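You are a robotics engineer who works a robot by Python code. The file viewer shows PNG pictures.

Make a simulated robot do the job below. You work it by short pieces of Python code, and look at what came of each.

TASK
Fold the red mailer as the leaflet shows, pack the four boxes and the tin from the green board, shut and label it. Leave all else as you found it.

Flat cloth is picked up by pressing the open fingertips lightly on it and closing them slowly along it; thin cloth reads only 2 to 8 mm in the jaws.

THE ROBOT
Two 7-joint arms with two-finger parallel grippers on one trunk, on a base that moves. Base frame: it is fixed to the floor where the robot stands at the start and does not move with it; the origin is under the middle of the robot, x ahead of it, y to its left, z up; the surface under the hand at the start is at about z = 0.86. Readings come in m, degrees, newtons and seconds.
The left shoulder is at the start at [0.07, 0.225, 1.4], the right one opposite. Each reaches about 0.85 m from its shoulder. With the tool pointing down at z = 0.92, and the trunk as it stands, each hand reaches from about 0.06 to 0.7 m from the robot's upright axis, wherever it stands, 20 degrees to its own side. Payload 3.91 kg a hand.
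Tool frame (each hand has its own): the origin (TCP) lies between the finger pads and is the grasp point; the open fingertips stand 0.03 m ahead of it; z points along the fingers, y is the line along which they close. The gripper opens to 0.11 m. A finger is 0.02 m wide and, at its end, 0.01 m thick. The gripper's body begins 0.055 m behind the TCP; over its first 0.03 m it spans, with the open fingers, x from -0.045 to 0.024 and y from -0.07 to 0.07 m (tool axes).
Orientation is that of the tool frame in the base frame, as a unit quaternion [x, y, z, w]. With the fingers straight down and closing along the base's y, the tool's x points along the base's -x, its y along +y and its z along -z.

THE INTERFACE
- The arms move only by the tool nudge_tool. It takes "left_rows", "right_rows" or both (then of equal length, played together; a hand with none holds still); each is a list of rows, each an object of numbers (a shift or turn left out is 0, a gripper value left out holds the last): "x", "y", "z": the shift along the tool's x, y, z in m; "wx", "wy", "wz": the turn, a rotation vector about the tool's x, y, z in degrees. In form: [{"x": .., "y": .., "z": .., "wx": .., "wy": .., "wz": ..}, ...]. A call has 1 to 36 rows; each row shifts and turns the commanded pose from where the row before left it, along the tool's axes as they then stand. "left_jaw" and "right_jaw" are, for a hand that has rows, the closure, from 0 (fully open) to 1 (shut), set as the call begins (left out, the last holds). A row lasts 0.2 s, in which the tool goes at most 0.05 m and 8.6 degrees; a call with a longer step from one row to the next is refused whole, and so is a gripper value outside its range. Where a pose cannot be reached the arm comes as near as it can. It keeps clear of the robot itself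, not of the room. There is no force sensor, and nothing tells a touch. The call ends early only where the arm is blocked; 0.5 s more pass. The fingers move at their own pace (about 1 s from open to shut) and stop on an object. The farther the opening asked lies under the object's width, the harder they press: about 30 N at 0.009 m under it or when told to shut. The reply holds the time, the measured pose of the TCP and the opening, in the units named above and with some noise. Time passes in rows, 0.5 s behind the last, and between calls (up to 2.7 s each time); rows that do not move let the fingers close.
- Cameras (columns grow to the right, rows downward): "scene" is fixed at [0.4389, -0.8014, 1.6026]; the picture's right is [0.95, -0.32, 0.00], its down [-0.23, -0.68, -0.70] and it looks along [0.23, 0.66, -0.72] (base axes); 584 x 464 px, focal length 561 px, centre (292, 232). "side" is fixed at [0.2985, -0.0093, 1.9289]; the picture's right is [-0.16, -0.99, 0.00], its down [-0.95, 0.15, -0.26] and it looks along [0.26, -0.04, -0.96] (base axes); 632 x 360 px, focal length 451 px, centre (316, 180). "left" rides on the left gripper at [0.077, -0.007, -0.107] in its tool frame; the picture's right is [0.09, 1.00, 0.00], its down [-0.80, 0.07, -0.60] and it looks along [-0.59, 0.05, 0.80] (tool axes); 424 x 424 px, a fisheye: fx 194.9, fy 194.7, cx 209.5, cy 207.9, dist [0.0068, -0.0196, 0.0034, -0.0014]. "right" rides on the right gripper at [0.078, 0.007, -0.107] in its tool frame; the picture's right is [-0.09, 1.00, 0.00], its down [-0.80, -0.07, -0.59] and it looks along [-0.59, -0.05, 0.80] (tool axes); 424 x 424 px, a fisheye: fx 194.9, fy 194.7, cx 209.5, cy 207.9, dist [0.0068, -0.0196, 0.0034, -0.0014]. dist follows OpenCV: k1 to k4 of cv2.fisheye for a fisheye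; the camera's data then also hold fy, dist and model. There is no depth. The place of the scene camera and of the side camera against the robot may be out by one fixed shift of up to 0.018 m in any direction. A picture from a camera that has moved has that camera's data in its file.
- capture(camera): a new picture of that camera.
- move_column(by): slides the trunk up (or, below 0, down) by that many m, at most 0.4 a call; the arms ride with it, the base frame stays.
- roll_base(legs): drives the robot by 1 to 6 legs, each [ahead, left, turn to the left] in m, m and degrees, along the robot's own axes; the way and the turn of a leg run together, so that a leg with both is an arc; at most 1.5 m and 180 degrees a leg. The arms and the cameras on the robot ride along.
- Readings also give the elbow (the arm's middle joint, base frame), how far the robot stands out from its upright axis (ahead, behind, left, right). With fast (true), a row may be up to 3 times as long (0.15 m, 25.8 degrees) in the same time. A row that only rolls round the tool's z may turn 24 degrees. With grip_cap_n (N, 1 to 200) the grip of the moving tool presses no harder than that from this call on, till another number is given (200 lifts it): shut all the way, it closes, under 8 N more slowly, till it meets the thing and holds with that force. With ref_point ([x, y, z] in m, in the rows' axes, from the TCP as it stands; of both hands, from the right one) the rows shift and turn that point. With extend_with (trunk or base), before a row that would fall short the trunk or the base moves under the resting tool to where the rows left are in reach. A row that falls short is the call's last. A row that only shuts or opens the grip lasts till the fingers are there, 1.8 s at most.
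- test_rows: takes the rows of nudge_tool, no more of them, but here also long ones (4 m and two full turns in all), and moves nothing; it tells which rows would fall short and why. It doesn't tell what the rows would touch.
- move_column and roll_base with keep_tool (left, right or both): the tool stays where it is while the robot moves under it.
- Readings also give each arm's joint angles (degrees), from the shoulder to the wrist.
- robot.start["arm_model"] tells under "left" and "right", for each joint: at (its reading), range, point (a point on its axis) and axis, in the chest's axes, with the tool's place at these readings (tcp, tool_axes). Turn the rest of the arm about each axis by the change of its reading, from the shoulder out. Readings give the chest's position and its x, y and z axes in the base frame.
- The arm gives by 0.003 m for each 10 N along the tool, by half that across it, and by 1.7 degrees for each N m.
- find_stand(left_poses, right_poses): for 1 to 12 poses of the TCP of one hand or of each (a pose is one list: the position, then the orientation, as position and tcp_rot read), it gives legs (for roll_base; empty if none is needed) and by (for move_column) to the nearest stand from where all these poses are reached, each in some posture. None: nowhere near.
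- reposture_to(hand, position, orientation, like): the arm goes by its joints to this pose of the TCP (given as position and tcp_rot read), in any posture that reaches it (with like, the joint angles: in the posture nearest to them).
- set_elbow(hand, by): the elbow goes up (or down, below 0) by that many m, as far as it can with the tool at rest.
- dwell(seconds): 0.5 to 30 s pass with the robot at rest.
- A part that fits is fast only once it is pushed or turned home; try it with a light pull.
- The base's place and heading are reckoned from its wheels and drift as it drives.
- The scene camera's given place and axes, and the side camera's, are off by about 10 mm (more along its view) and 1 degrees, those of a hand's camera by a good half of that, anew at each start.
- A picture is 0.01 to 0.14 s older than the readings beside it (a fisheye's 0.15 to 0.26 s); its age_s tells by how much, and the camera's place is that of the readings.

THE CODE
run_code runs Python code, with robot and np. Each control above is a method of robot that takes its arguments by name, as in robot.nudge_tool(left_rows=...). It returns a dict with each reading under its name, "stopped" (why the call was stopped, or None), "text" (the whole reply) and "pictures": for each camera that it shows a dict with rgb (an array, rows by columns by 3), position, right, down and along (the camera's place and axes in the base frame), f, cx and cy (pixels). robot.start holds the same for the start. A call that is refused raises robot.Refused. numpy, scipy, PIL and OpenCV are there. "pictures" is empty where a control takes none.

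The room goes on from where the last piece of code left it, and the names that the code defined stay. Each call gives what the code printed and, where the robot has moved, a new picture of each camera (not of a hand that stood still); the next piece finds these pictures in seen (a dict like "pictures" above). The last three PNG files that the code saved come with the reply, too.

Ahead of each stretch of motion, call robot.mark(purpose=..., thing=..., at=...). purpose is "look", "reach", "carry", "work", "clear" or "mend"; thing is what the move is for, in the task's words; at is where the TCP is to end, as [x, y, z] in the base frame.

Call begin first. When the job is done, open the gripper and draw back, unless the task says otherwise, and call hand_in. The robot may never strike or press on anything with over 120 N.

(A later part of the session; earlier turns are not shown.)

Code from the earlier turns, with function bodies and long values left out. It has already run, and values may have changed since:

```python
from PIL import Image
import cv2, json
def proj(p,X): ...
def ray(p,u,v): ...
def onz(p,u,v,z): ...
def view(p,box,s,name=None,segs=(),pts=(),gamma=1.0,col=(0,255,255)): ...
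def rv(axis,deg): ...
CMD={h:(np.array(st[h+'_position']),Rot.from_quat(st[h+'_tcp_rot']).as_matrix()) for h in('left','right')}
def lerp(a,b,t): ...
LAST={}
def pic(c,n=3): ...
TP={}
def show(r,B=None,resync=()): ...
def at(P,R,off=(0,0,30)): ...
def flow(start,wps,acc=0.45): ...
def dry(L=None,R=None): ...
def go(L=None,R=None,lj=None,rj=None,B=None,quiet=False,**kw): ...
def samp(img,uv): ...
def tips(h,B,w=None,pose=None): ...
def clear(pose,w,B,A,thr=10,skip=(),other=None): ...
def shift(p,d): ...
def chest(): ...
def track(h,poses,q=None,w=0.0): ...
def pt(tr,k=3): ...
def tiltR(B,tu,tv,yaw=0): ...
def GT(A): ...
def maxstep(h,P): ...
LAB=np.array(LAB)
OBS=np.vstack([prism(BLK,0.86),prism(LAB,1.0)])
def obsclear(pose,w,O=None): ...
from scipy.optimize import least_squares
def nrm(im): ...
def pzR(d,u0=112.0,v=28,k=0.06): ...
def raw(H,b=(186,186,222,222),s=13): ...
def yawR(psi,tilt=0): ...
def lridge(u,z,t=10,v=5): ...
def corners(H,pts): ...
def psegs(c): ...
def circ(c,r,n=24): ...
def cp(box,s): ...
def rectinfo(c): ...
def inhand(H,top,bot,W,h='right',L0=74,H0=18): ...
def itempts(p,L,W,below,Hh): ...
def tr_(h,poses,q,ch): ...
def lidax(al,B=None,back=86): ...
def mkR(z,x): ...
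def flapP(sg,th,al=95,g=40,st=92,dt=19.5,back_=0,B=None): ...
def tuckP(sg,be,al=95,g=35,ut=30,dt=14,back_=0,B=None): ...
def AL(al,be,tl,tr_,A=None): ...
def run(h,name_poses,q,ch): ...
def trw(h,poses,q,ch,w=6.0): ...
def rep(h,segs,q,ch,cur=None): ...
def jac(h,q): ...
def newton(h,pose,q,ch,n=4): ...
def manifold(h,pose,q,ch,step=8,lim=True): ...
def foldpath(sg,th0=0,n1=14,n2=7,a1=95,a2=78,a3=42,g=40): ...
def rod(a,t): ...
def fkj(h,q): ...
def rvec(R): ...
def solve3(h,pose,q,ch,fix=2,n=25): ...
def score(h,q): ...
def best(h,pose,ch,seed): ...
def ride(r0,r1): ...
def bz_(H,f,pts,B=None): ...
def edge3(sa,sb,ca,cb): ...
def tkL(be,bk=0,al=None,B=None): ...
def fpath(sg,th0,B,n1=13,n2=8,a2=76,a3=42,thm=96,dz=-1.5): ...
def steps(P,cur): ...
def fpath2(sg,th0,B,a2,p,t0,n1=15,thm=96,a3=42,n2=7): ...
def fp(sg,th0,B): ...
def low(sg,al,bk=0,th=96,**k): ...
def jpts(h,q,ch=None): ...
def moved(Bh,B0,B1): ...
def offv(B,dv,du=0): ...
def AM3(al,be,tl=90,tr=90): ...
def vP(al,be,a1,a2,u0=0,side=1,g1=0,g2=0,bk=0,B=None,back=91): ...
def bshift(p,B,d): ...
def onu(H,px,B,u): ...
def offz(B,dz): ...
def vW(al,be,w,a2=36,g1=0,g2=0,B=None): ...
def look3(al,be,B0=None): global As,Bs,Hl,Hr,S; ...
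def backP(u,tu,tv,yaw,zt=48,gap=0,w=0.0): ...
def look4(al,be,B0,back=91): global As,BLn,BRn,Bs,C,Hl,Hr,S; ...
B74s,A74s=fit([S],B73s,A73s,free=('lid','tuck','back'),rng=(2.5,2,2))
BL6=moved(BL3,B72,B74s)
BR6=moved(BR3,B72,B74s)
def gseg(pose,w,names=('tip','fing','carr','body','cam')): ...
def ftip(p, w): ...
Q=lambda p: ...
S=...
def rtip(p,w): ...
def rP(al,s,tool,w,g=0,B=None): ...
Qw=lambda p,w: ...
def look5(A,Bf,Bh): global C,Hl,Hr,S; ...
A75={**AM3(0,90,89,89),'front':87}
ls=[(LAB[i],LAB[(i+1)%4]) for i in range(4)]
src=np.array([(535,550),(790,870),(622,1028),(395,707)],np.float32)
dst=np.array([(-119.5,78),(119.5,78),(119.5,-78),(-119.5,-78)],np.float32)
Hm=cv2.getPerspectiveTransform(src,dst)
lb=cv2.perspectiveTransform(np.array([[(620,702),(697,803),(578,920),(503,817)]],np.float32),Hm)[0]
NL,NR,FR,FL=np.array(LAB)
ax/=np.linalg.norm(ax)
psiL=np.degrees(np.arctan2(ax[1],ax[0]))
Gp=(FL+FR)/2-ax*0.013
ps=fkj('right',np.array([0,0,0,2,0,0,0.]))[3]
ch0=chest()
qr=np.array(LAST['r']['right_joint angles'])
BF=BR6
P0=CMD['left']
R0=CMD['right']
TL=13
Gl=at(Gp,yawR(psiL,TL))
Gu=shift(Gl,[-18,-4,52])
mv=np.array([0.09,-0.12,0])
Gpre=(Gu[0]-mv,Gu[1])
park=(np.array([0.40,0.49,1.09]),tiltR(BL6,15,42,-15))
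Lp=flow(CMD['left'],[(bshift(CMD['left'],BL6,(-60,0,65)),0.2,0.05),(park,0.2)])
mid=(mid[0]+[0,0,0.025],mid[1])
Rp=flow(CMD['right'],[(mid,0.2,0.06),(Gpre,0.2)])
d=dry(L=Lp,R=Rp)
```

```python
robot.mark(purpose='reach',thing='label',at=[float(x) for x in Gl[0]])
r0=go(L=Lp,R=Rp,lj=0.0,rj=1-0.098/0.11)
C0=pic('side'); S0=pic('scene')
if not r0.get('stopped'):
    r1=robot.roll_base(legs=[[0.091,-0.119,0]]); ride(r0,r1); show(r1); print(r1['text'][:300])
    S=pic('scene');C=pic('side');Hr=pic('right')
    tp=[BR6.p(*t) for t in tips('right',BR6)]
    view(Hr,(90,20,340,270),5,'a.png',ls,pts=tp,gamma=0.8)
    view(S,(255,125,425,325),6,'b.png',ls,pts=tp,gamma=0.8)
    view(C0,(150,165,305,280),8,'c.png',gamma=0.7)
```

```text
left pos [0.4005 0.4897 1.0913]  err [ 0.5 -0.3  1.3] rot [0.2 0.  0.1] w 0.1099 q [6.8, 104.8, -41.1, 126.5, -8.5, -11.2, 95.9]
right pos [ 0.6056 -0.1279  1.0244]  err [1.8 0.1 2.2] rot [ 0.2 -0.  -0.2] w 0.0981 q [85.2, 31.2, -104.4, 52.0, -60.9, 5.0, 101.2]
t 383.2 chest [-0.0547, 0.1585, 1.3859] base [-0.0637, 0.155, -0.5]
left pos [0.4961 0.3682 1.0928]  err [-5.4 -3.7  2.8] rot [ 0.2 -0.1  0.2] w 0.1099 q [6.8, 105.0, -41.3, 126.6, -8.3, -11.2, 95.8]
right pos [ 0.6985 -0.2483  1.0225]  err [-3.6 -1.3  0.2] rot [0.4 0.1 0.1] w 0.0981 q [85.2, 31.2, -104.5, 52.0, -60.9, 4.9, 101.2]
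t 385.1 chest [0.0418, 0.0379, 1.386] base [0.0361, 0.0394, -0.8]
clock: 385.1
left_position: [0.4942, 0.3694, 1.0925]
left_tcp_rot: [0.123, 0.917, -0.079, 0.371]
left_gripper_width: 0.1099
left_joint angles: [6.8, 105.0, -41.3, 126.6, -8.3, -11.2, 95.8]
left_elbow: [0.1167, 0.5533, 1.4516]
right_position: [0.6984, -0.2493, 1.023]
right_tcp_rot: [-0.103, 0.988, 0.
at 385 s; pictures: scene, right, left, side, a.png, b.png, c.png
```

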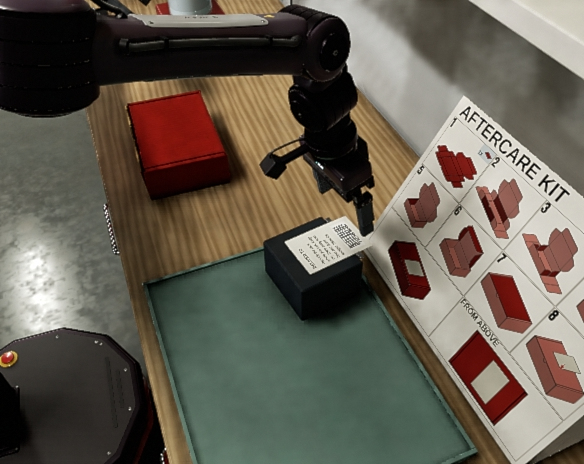

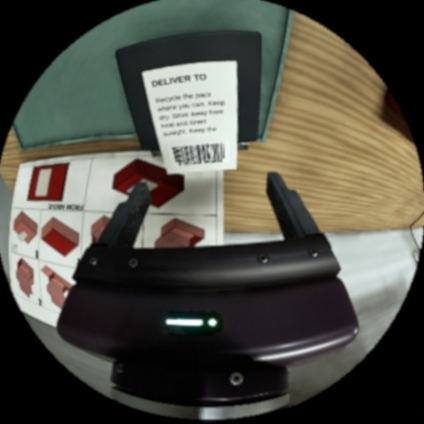

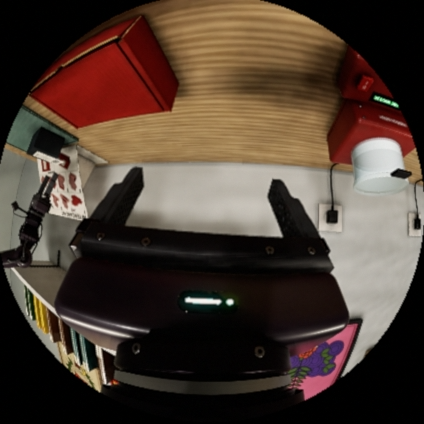

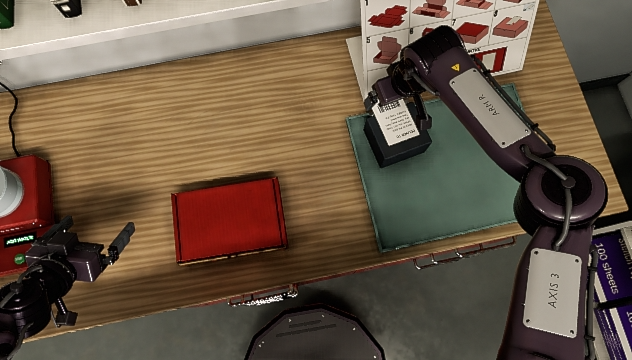

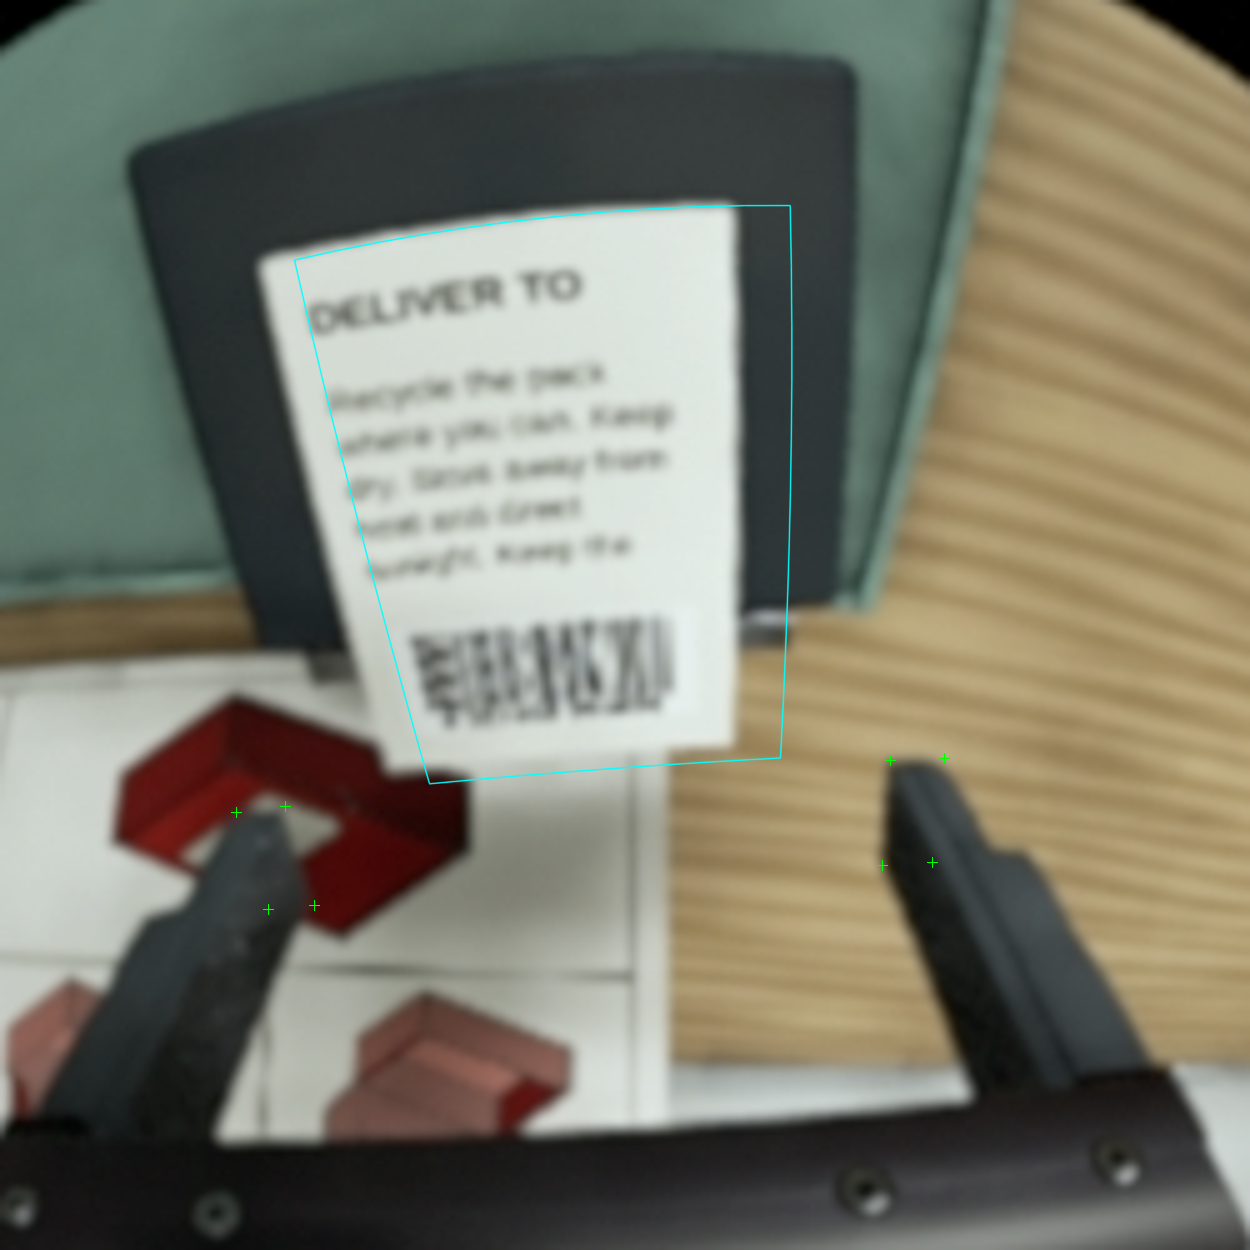

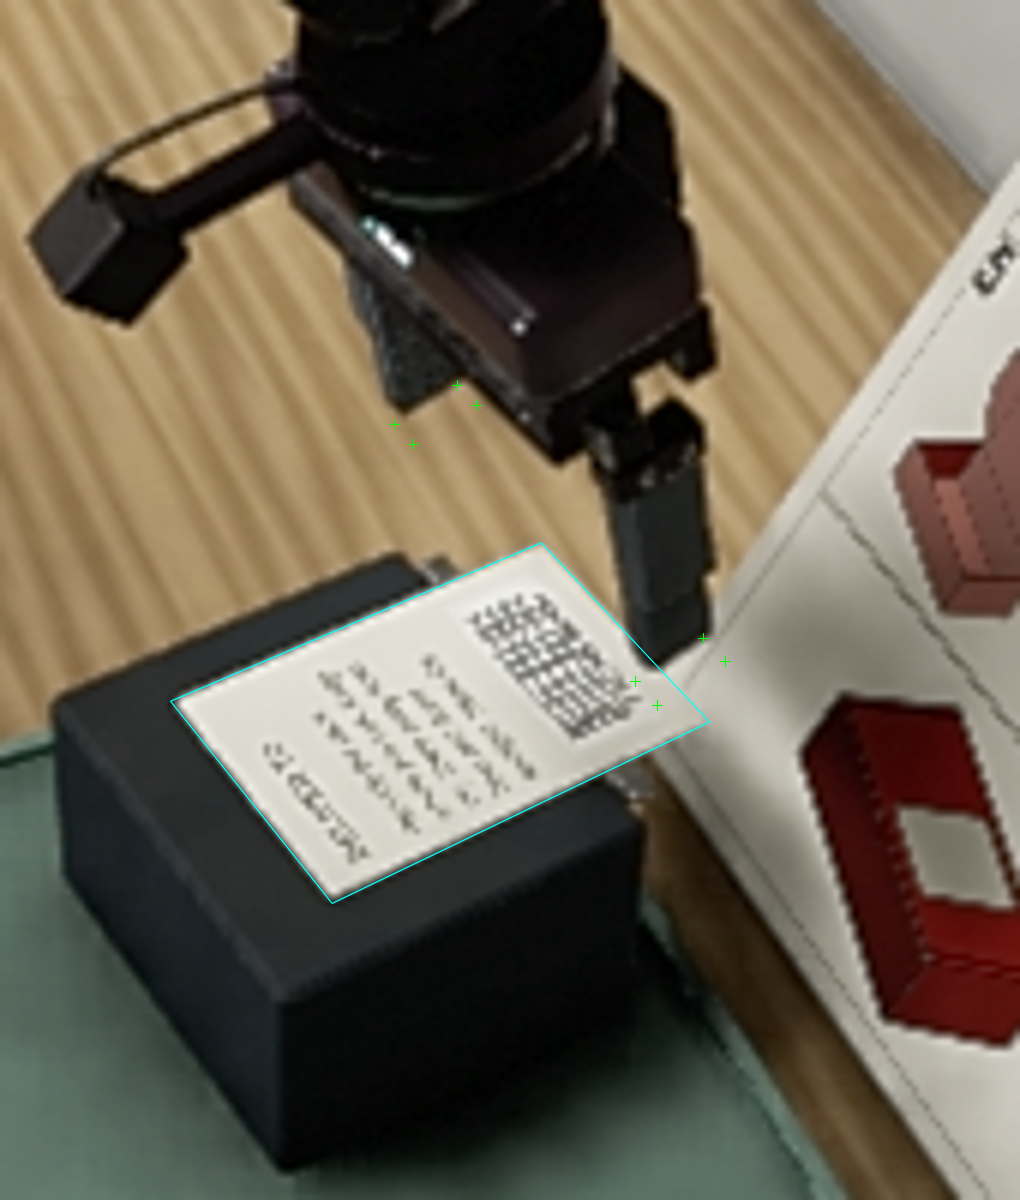

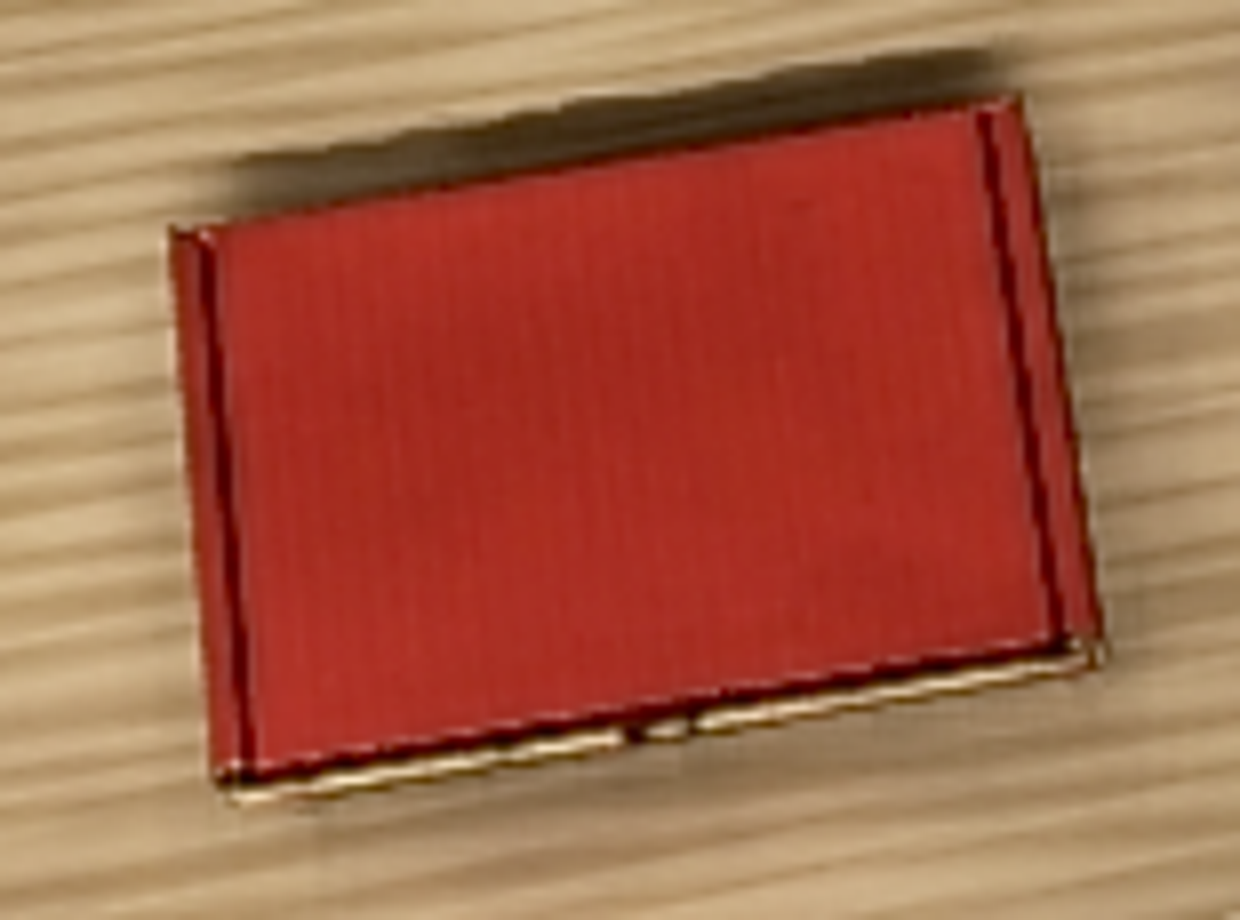

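```python
CMD['right']=TP['right']; CMD['left']=TP['left']
Hr=pic('right',5); Hr_h=Hr
def lrect(x,W,L):
    c=np.array(x[:3])/1000; a=rv([0,0,1],x[3])@rv([0,1,0],x[4] if len(x)>4 else 0); e1,e2=a[:,0],a[:,1]
    return np.array([c+(sx*L/2*e1+sy*W/2*e2)/1000 for sx,sy in((-1,1),(-1,-1),(1,-1),(1,1))])
def edgepts(H,cs,rr=3,lo=0.06,hi=0.94,n=24,use=(0,1,2,3),minc=35):
    lum=H['rgb'][...,1].astype(np.float32); out=[]; cc=proj(H,cs.mean(0))
    for i in use:
        a,b=cs[i],cs[(i+1)%4]
        for t in np.linspace(lo,hi,n):
            uv=proj(H,a+(b-a)*t); tg=proj(H,a+(b-a)*(t+0.01))-uv; tg/=np.linalg.norm(tg); nn=np.array([tg[1],-tg[0]]); nn*=np.sign((uv-cc)@nn)
            ts=np.arange(-rr-2,rr+2.01,0.25); pr=samp(lum,(uv+nn*ts[:,None])[None])[0]; g=pr[:-14]-pr[14:]; m=np.argmax(g)
            if g[m]<minc: continue
            seg=pr[m:m+15]**2.2; mid=(seg[0]+seg[-1])/2; c=np.where((seg[:-1]>=mid)&(seg[1:]<mid))[0]
            if len(c)!=1: continue
            c=c[0]; out.append((i,t,uv+nn*(ts[m+c]+0.25*(seg[c]-mid)/(seg[c]-seg[c+1])),nn))
    return out
def fitlab(H,x0,W,L,fixz=False,rrs=(4,2.5),freeWL=False,**k):
    x=np.r_[x0,W,L]
    for rr in rrs:
        E=edgepts(H,lrect(x[:4],x[4],x[5]),rr,**k)
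        def f(y):
            cs=lrect(y[:4],y[4],y[5]); return np.r_[[(proj(H,cs[i]+(cs[(i+1)%4]-cs[i])*t)-uv)@nn for i,t,uv,nn in E],(y[2]-x0[2])*(50 if fixz else 0),(y[4:]-[W,L])*(0 if freeWL else 50)]
        s=least_squares(f,x,loss='cauchy',f_scale=0.5); x=s.x
    return x,len(E),np.median(np.abs(s.fun))
c0=np.array(LAB).mean(0)*1000+[0,-9,0]
for z in(941,943,945,947):
    x,n,m=fitlab(Hr,np.r_[c0[:2],z,psiL],77,115,fixz=True,freeWL=True); print(np.round(x,2),n,round(m,2))
for H in(S0,C0):
    x,n,m=fitlab(H,np.r_[np.array(LAB).mean(0)[:2]*1000,945,psiL],77,115,fixz=True,freeWL=True,rrs=(2,1.5)); print('fixed',np.round(x,2),n,round(m,2))
x,n,m=fitlab(Hr,np.r_[c0[:2],944,psiL],77,115,fixz=True,freeWL=True); XL=x
a=rv([0,0,1],x[3])
for px in((792,643),(792,612),(838,606),(312,681),(258,650)):
    p=onz(Hr,px[0]/5+90-0.4,px[1]/5+20-0.4,0.943); print(px,np.round((p*1000-x[:3])@a,1))
cs=lrect(x[:4],x[4],x[5]); view(Hr,(120,40,270,190),8,'a.png',[(cs[i],cs[(i+1)%4]) for i in range(4)],gamma=0.8)
```

```text
[ 675.72 -260.54  941.     11.01   76.36  113.74] 83 0.1
[ 674.78 -260.53  943.     11.01   75.44  112.39] 83 0.11
[ 673.86 -260.53  945.     11.     74.53  111.06] 84 0.09
[ 672.91 -260.52  947.     11.     73.61  109.68] 84 0.09
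fixed [ 675.08 -251.21  945.     11.48   75.72  113.62] 96 0.05
fixed [ 675.63 -250.73  945.     11.57   77.4   112.43] 41 0.08
(792, 643) [31.  49.3 -1. ]
(792, 612) [23.7 49.  -1. ]
(838, 606) [22.6 58.1 -1. ]
(312, 681) [ 30.8 -48.6  -1. ]
(258, 650) [ 21.5 -57.9  -1. ]
at 385 s; pictures: a.png
```

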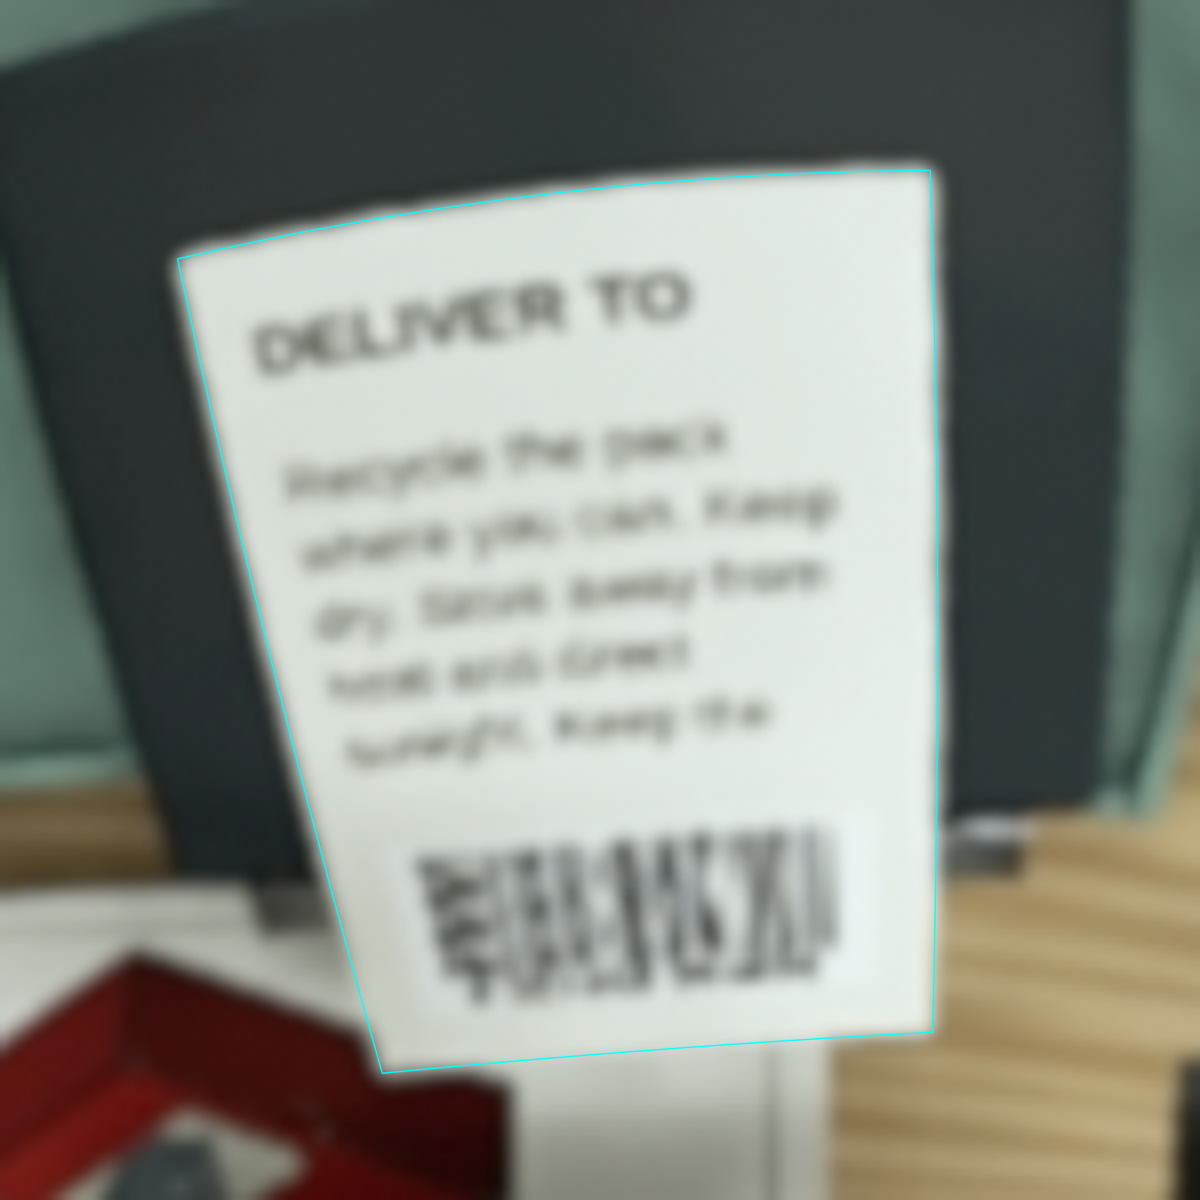

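```python
psiH=11.0; axH=rv([0,0,1],psiH)[:,0]; cH=np.array([0.6748,-0.2605,0.943]); TL=9
Gl=at(cH+axH*0.049-[0,0,0.0045],yawR(psiH,TL))
W1=(Gl[0]+[0,0,0.016]-axH*0.001,Gl[1])
Rp=flow(CMD['right'],[(W1,0.1,0.012),(Gl,0.04)])
print(len(Rp),maxstep('right',Rp)); pt(track('right',Rp),3)
d=dry(R=Rp+[shift(Gl,[0,0,30])]); print(d)
if d.startswith('every'):
    robot.mark(purpose='reach',thing='label',at=[float(x) for x in Gl[0]])
    r=go(R=Rp)
    S=pic('scene');Hr=pic('right',5); Hr_g=Hr
    tp=[BR6.p(*t) for t in tips('right',BR6)]
    for z in(941,943,945):
        x,n,m=fitlab(Hr,np.r_[cH[:2]*1000,z,psiH],76,113,fixz=True,freeWL=True,rrs=(5,3,2)); print(np.round(x,2),n,round(m,2))
    cs=lrect(np.r_[cH*1000,psiH],76,113)
    view(Hr,(90,20,340,270),5,'a.png',[(cs[i],cs[(i+1)%4]) for i in range(4)],pts=tp,gamma=0.8)
    view(S,(300,195,400,295),11,'b.png',gamma=0.7)
```

```text
5 (np.float64(0.017), np.float64(1.6))
   [84, 27, -106, 45, -61, 8, 100] 0.0 0.0
   [78, 12, -119, 18, -58, 24, 97] 0.0 0.0
   [77, 10, -122, 16, -57, 27, 98] 0.0 0.0
every row is in reach
left pos [0.4934 0.3705 1.0924]  err [-2.8  2.3 -0.4] rot [-0.1 -0.   0. ] w 0.1099 q [6.8, 105.0, -41.3, 126.6, -8.4, -11.2, 95.8]
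right pos [ 0.7213 -0.2505  0.9676]  err [ 3.   1.5 -0.5] rot [-0.3 -0.1 -0.1] w 0.0981 q [77.0, 7.9, -122.6, 12.1, -56.9, 28.4, 97.6]
t 386.7 chest [0.04, 0.039, 1.3859] base [0.0359, 0.0394, -0.7]
[ 676.5  -260.37  941.     10.98   75.93  112.99] 96 0.07
[ 675.64 -260.34  943.     10.98   74.65  111.09] 96 0.07
[ 674.78 -260.3   945.     10.99   73.37  109.18] 96 0.07
at 387 s; pictures: scene, right, side, a.png, b.png
```

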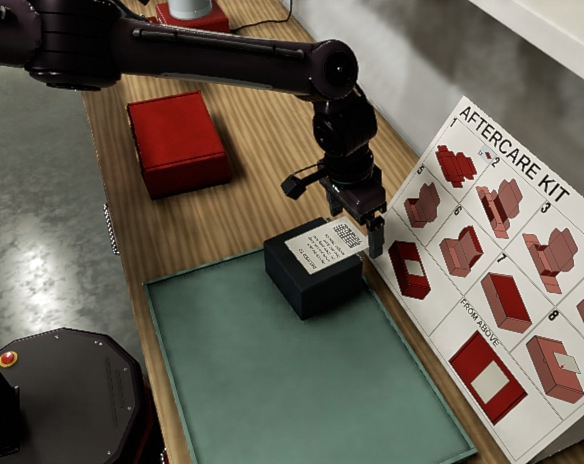

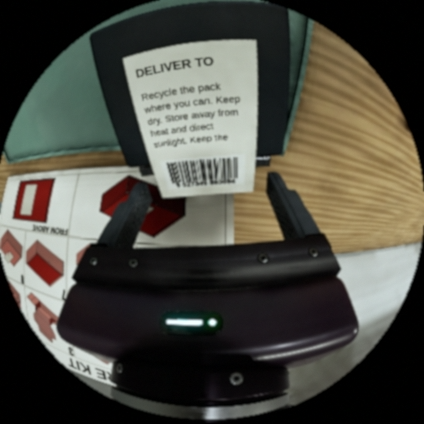

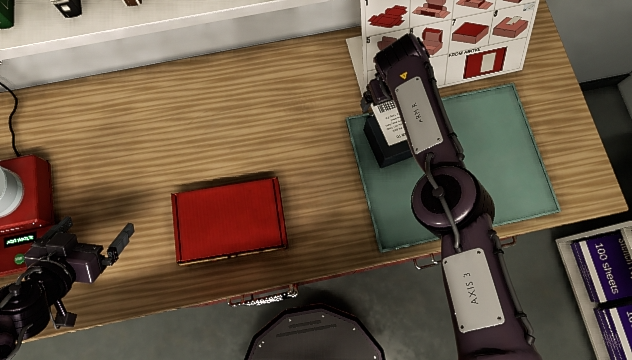

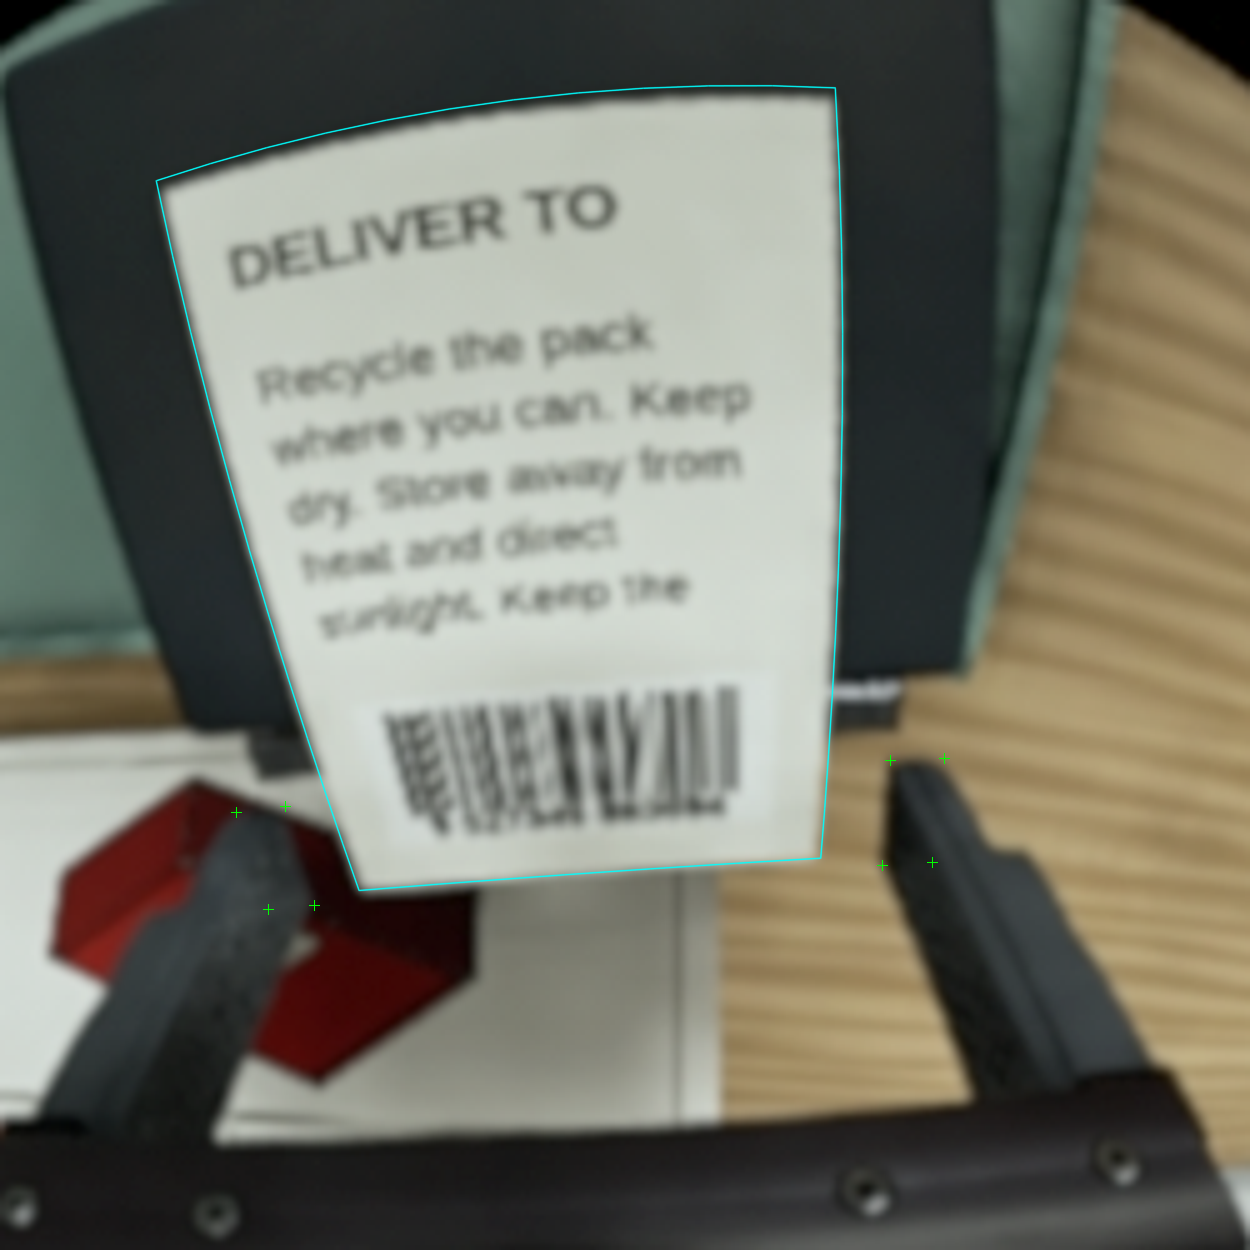

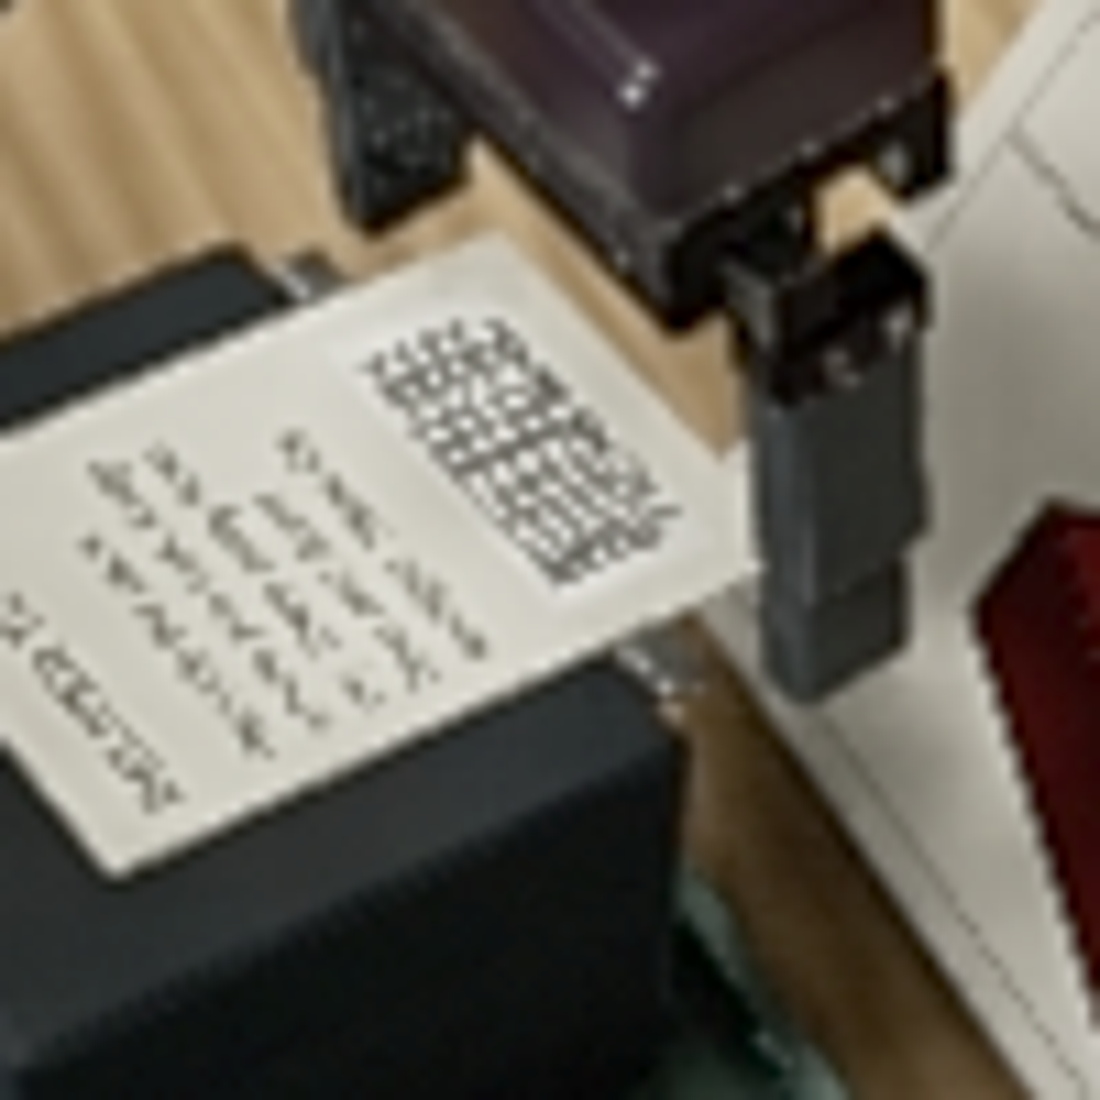

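```python
xs,n,m=fitlab(S,np.r_[675.1,-251.2,945,11.5],76,113,fixz=True,freeWL=True,rrs=(2,1.5)); print(np.round(xs,2),n,m)
aS=rv([0,0,1],xs[3]); aH=rv([0,0,1],10.98); xh=np.array([676.5,-260.37,941])
p,R=TP['right']; w=98.1
cor={nm:((p*1000+R@np.array([x,y,30]))-xh)@aH for nm,x,y in(('Ln',10,w/2),('Lf',-10,w/2),('Rn_out',10,-w/2-9),('Rf_out',-10,-w/2-9),('Rn_in',10,-w/2))}
print({k:np.round(v,1).tolist() for k,v in cor.items()})
for nm,px in(('Ln',(368,238)),('Lf',(466,188)),('Rn_out',(800,706)),('Rf_out',(912,658))):
    o=(np.array(S['position'])*1000-xs[:3])@aS; d=ray(S,px[0]/11+300-0.45,px[1]/11+195-0.45)@aS
    print(nm,np.round(o+d*(cor[nm][1]-o[1])/d[1],1))
ims=[]
for dz in(0,-3):
    T=lambda q:(xs[:3]+aS@((q*1000-xh)@aH+[0,0,dz]))/1000
    ims.append(view(S,(320,195,400,275),11,None,[(T(a),T(b)) for a,b in gseg(TP['right'],0.0981,('tip',))],gamma=0.6))
Image.fromarray(np.hstack(ims)).save('b.png')
```

```text
[ 675.18 -251.17  945.     11.55   75.68  113.59] 96 0.0696572747378988
{'Ln': [40.9, 50.0, -4.8], 'Lf': [60.6, 50.0, -1.7], 'Rn_out': [40.6, -57.1, -4.2], 'Rf_out': [60.4, -57.1, -1.1], 'Rn_in': [40.6, -48.1, -4.3]}
Ln [42.4 50.  -5.2]
Lf [59.8 50.  -3.6]
Rn_out [ 43.1 -57.1  -6.4]
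Rf_out [ 62.5 -57.1  -7.5]
at 387 s; pictures: b.png
```

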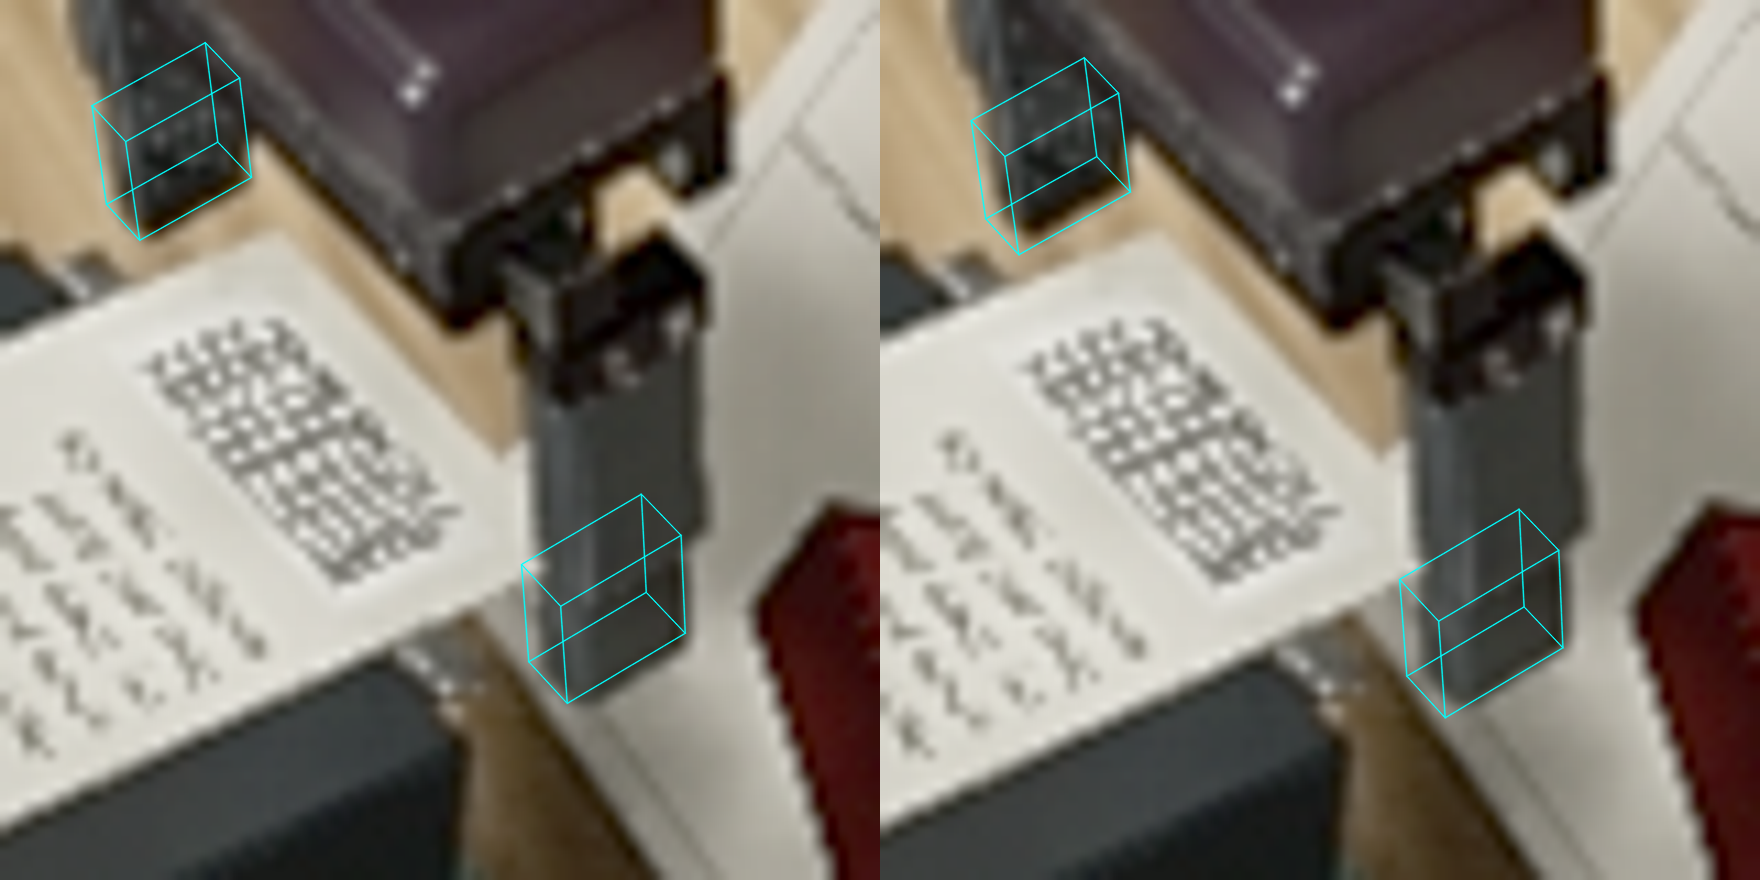

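```python
P0=CMD['right']; dl=-axH*0.002+rv([0,0,1],psiH)[:,1]*(-0.001)+np.array([0,0,-0.0008])
Rp=[(P0[0]+dl,P0[1])]*4
robot.mark(purpose='reach',thing='label',at=[float(x) for x in Rp[-1][0]])
r=go(R=Rp,rj=1-0.070/0.11,grip_cap_n=8)
S=pic('scene');Hr=pic('right',5); Hr_c=Hr
x,n,m=fitlab(Hr,np.r_[676.5,-260.4,941,psiH],76,113,fixz=True,freeWL=True,rrs=(5,3,2),hi=0.8,lo=0.2); print(np.round(x,2),n,round(m,2))
view(Hr,(90,20,340,270),5,'a.png',gamma=0.8)
view(S,(275,195,400,295),10,'b.png',gamma=0.7)
```

```text
left pos [0.4931 0.3708 1.0924]  err [-3.1  2.6 -0.4] rot [-0.1  0.   0.1] w 0.1099 q [6.8, 104.9, -41.3, 126.6, -8.4, -11.2, 95.8]
right pos [ 0.7181 -0.2535  0.9687]  err [ 1.6 -0.1  1.4] rot [ 0.1 -0.  -0.2] w 0.0743 q [78.0, 10.3, -122.2, 16.6, -55.9, 27.1, 99.1]
t 388.6 chest [0.0397, 0.0394, 1.3862] base [0.0359, 0.0394, -0.7]
[ 672.9  -262.07  941.     10.85   77.22  108.77] 79 0.34
at 389 s; pictures: scene, right, side, a.png, b.png
```

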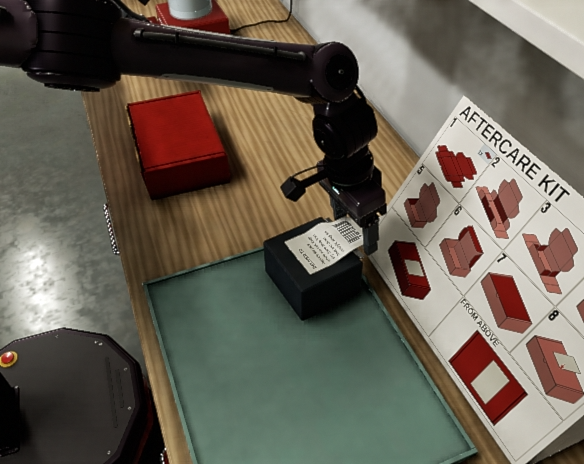

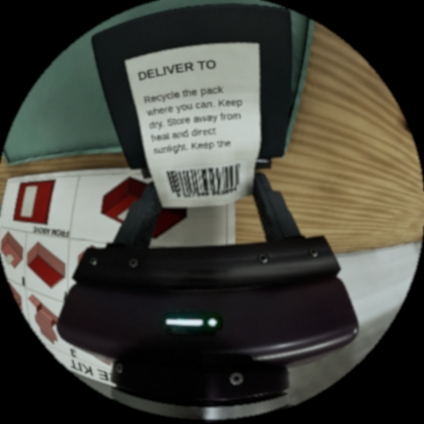

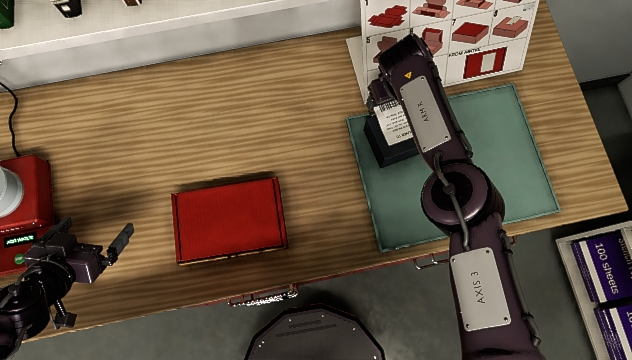

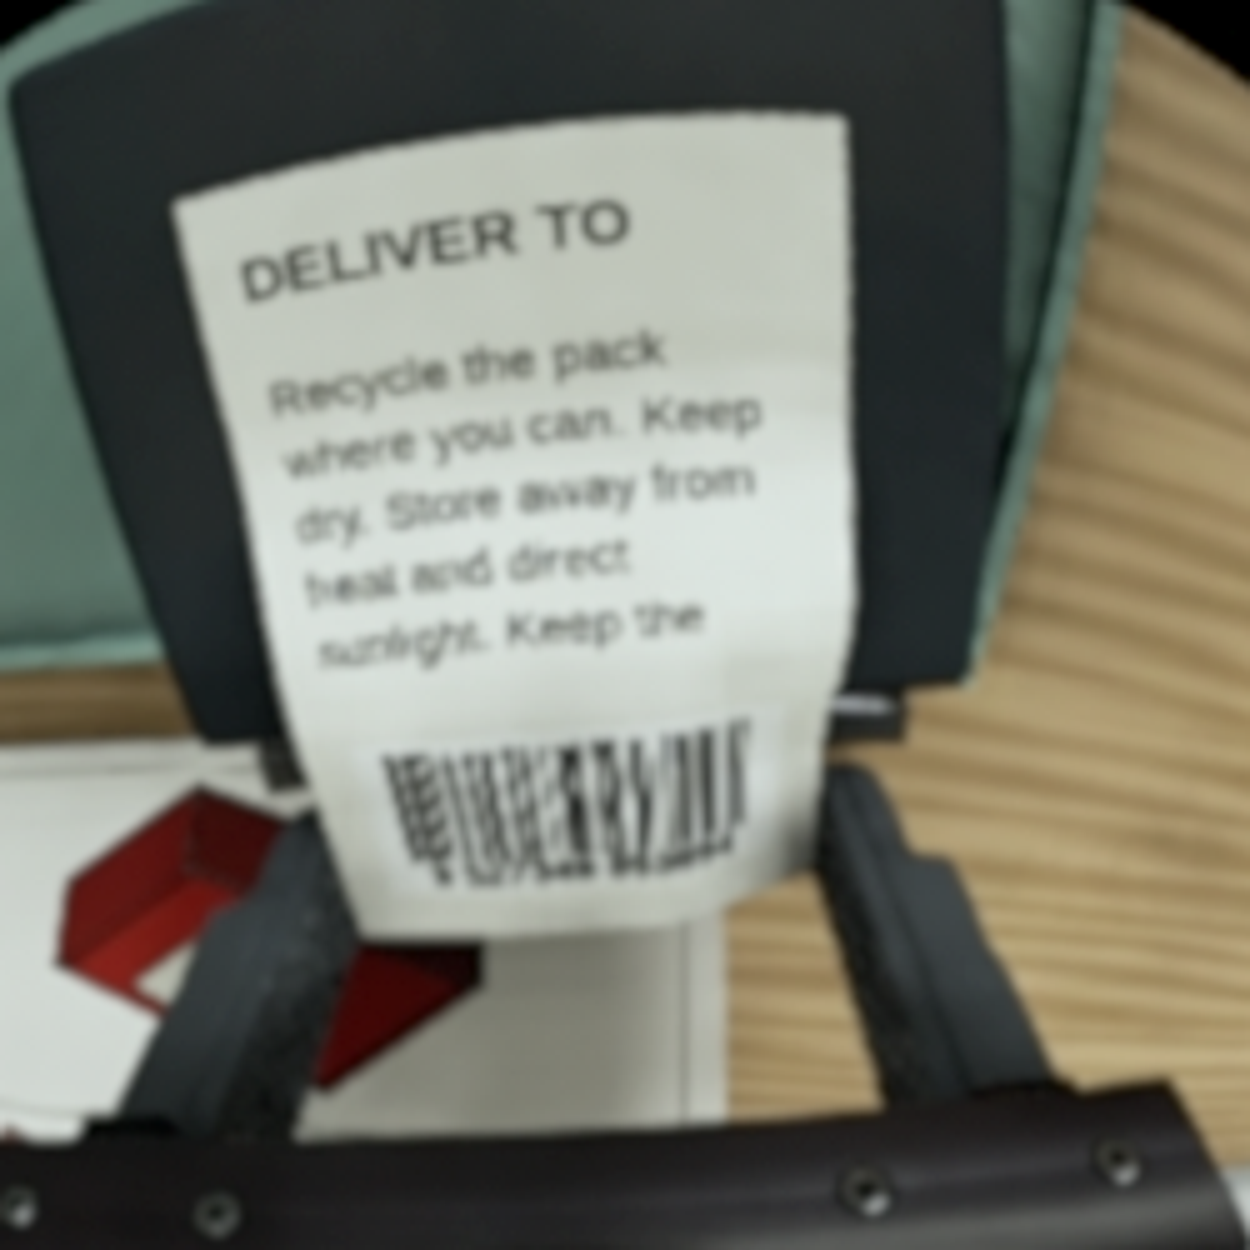

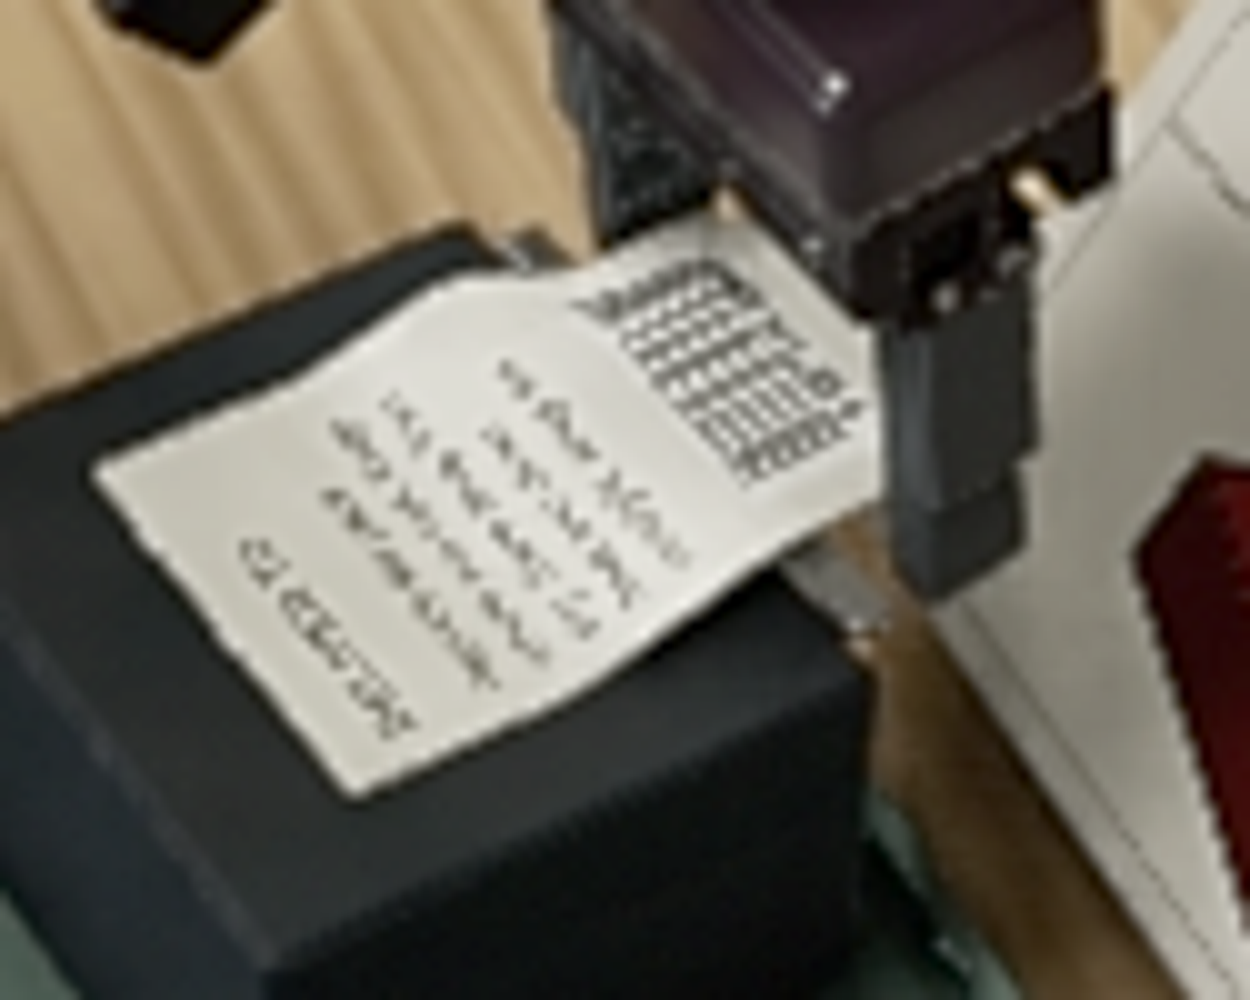

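```python
c=robot.capture(camera='right'); print({k:v for k,v in c.items() if k not in('pictures',)})
S=pic('scene',6);Hr=pic('right',6);Hl=pic('left',6);C=pic('side',4)
Image.fromarray(np.hstack([view(Hr_c,(110,30,300,230),5,None,gamma=1.0),view(Hr,(110,30,300,230),5,None,gamma=1.0)])).save('a.png')
im=view(S,(275,195,400,295),11,None,gamma=1.0); Image.fromarray(im).save('b.png')
Image.fromarray(view(Hl,(10,115,100,205),11,None,gamma=0.8)[::-1,::-1]).save('c.png')
```

```text
{'stopped': None, 'text': 'taken', 'taken': ''}
at 389 s; pictures: a.png, b.png, c.png
```

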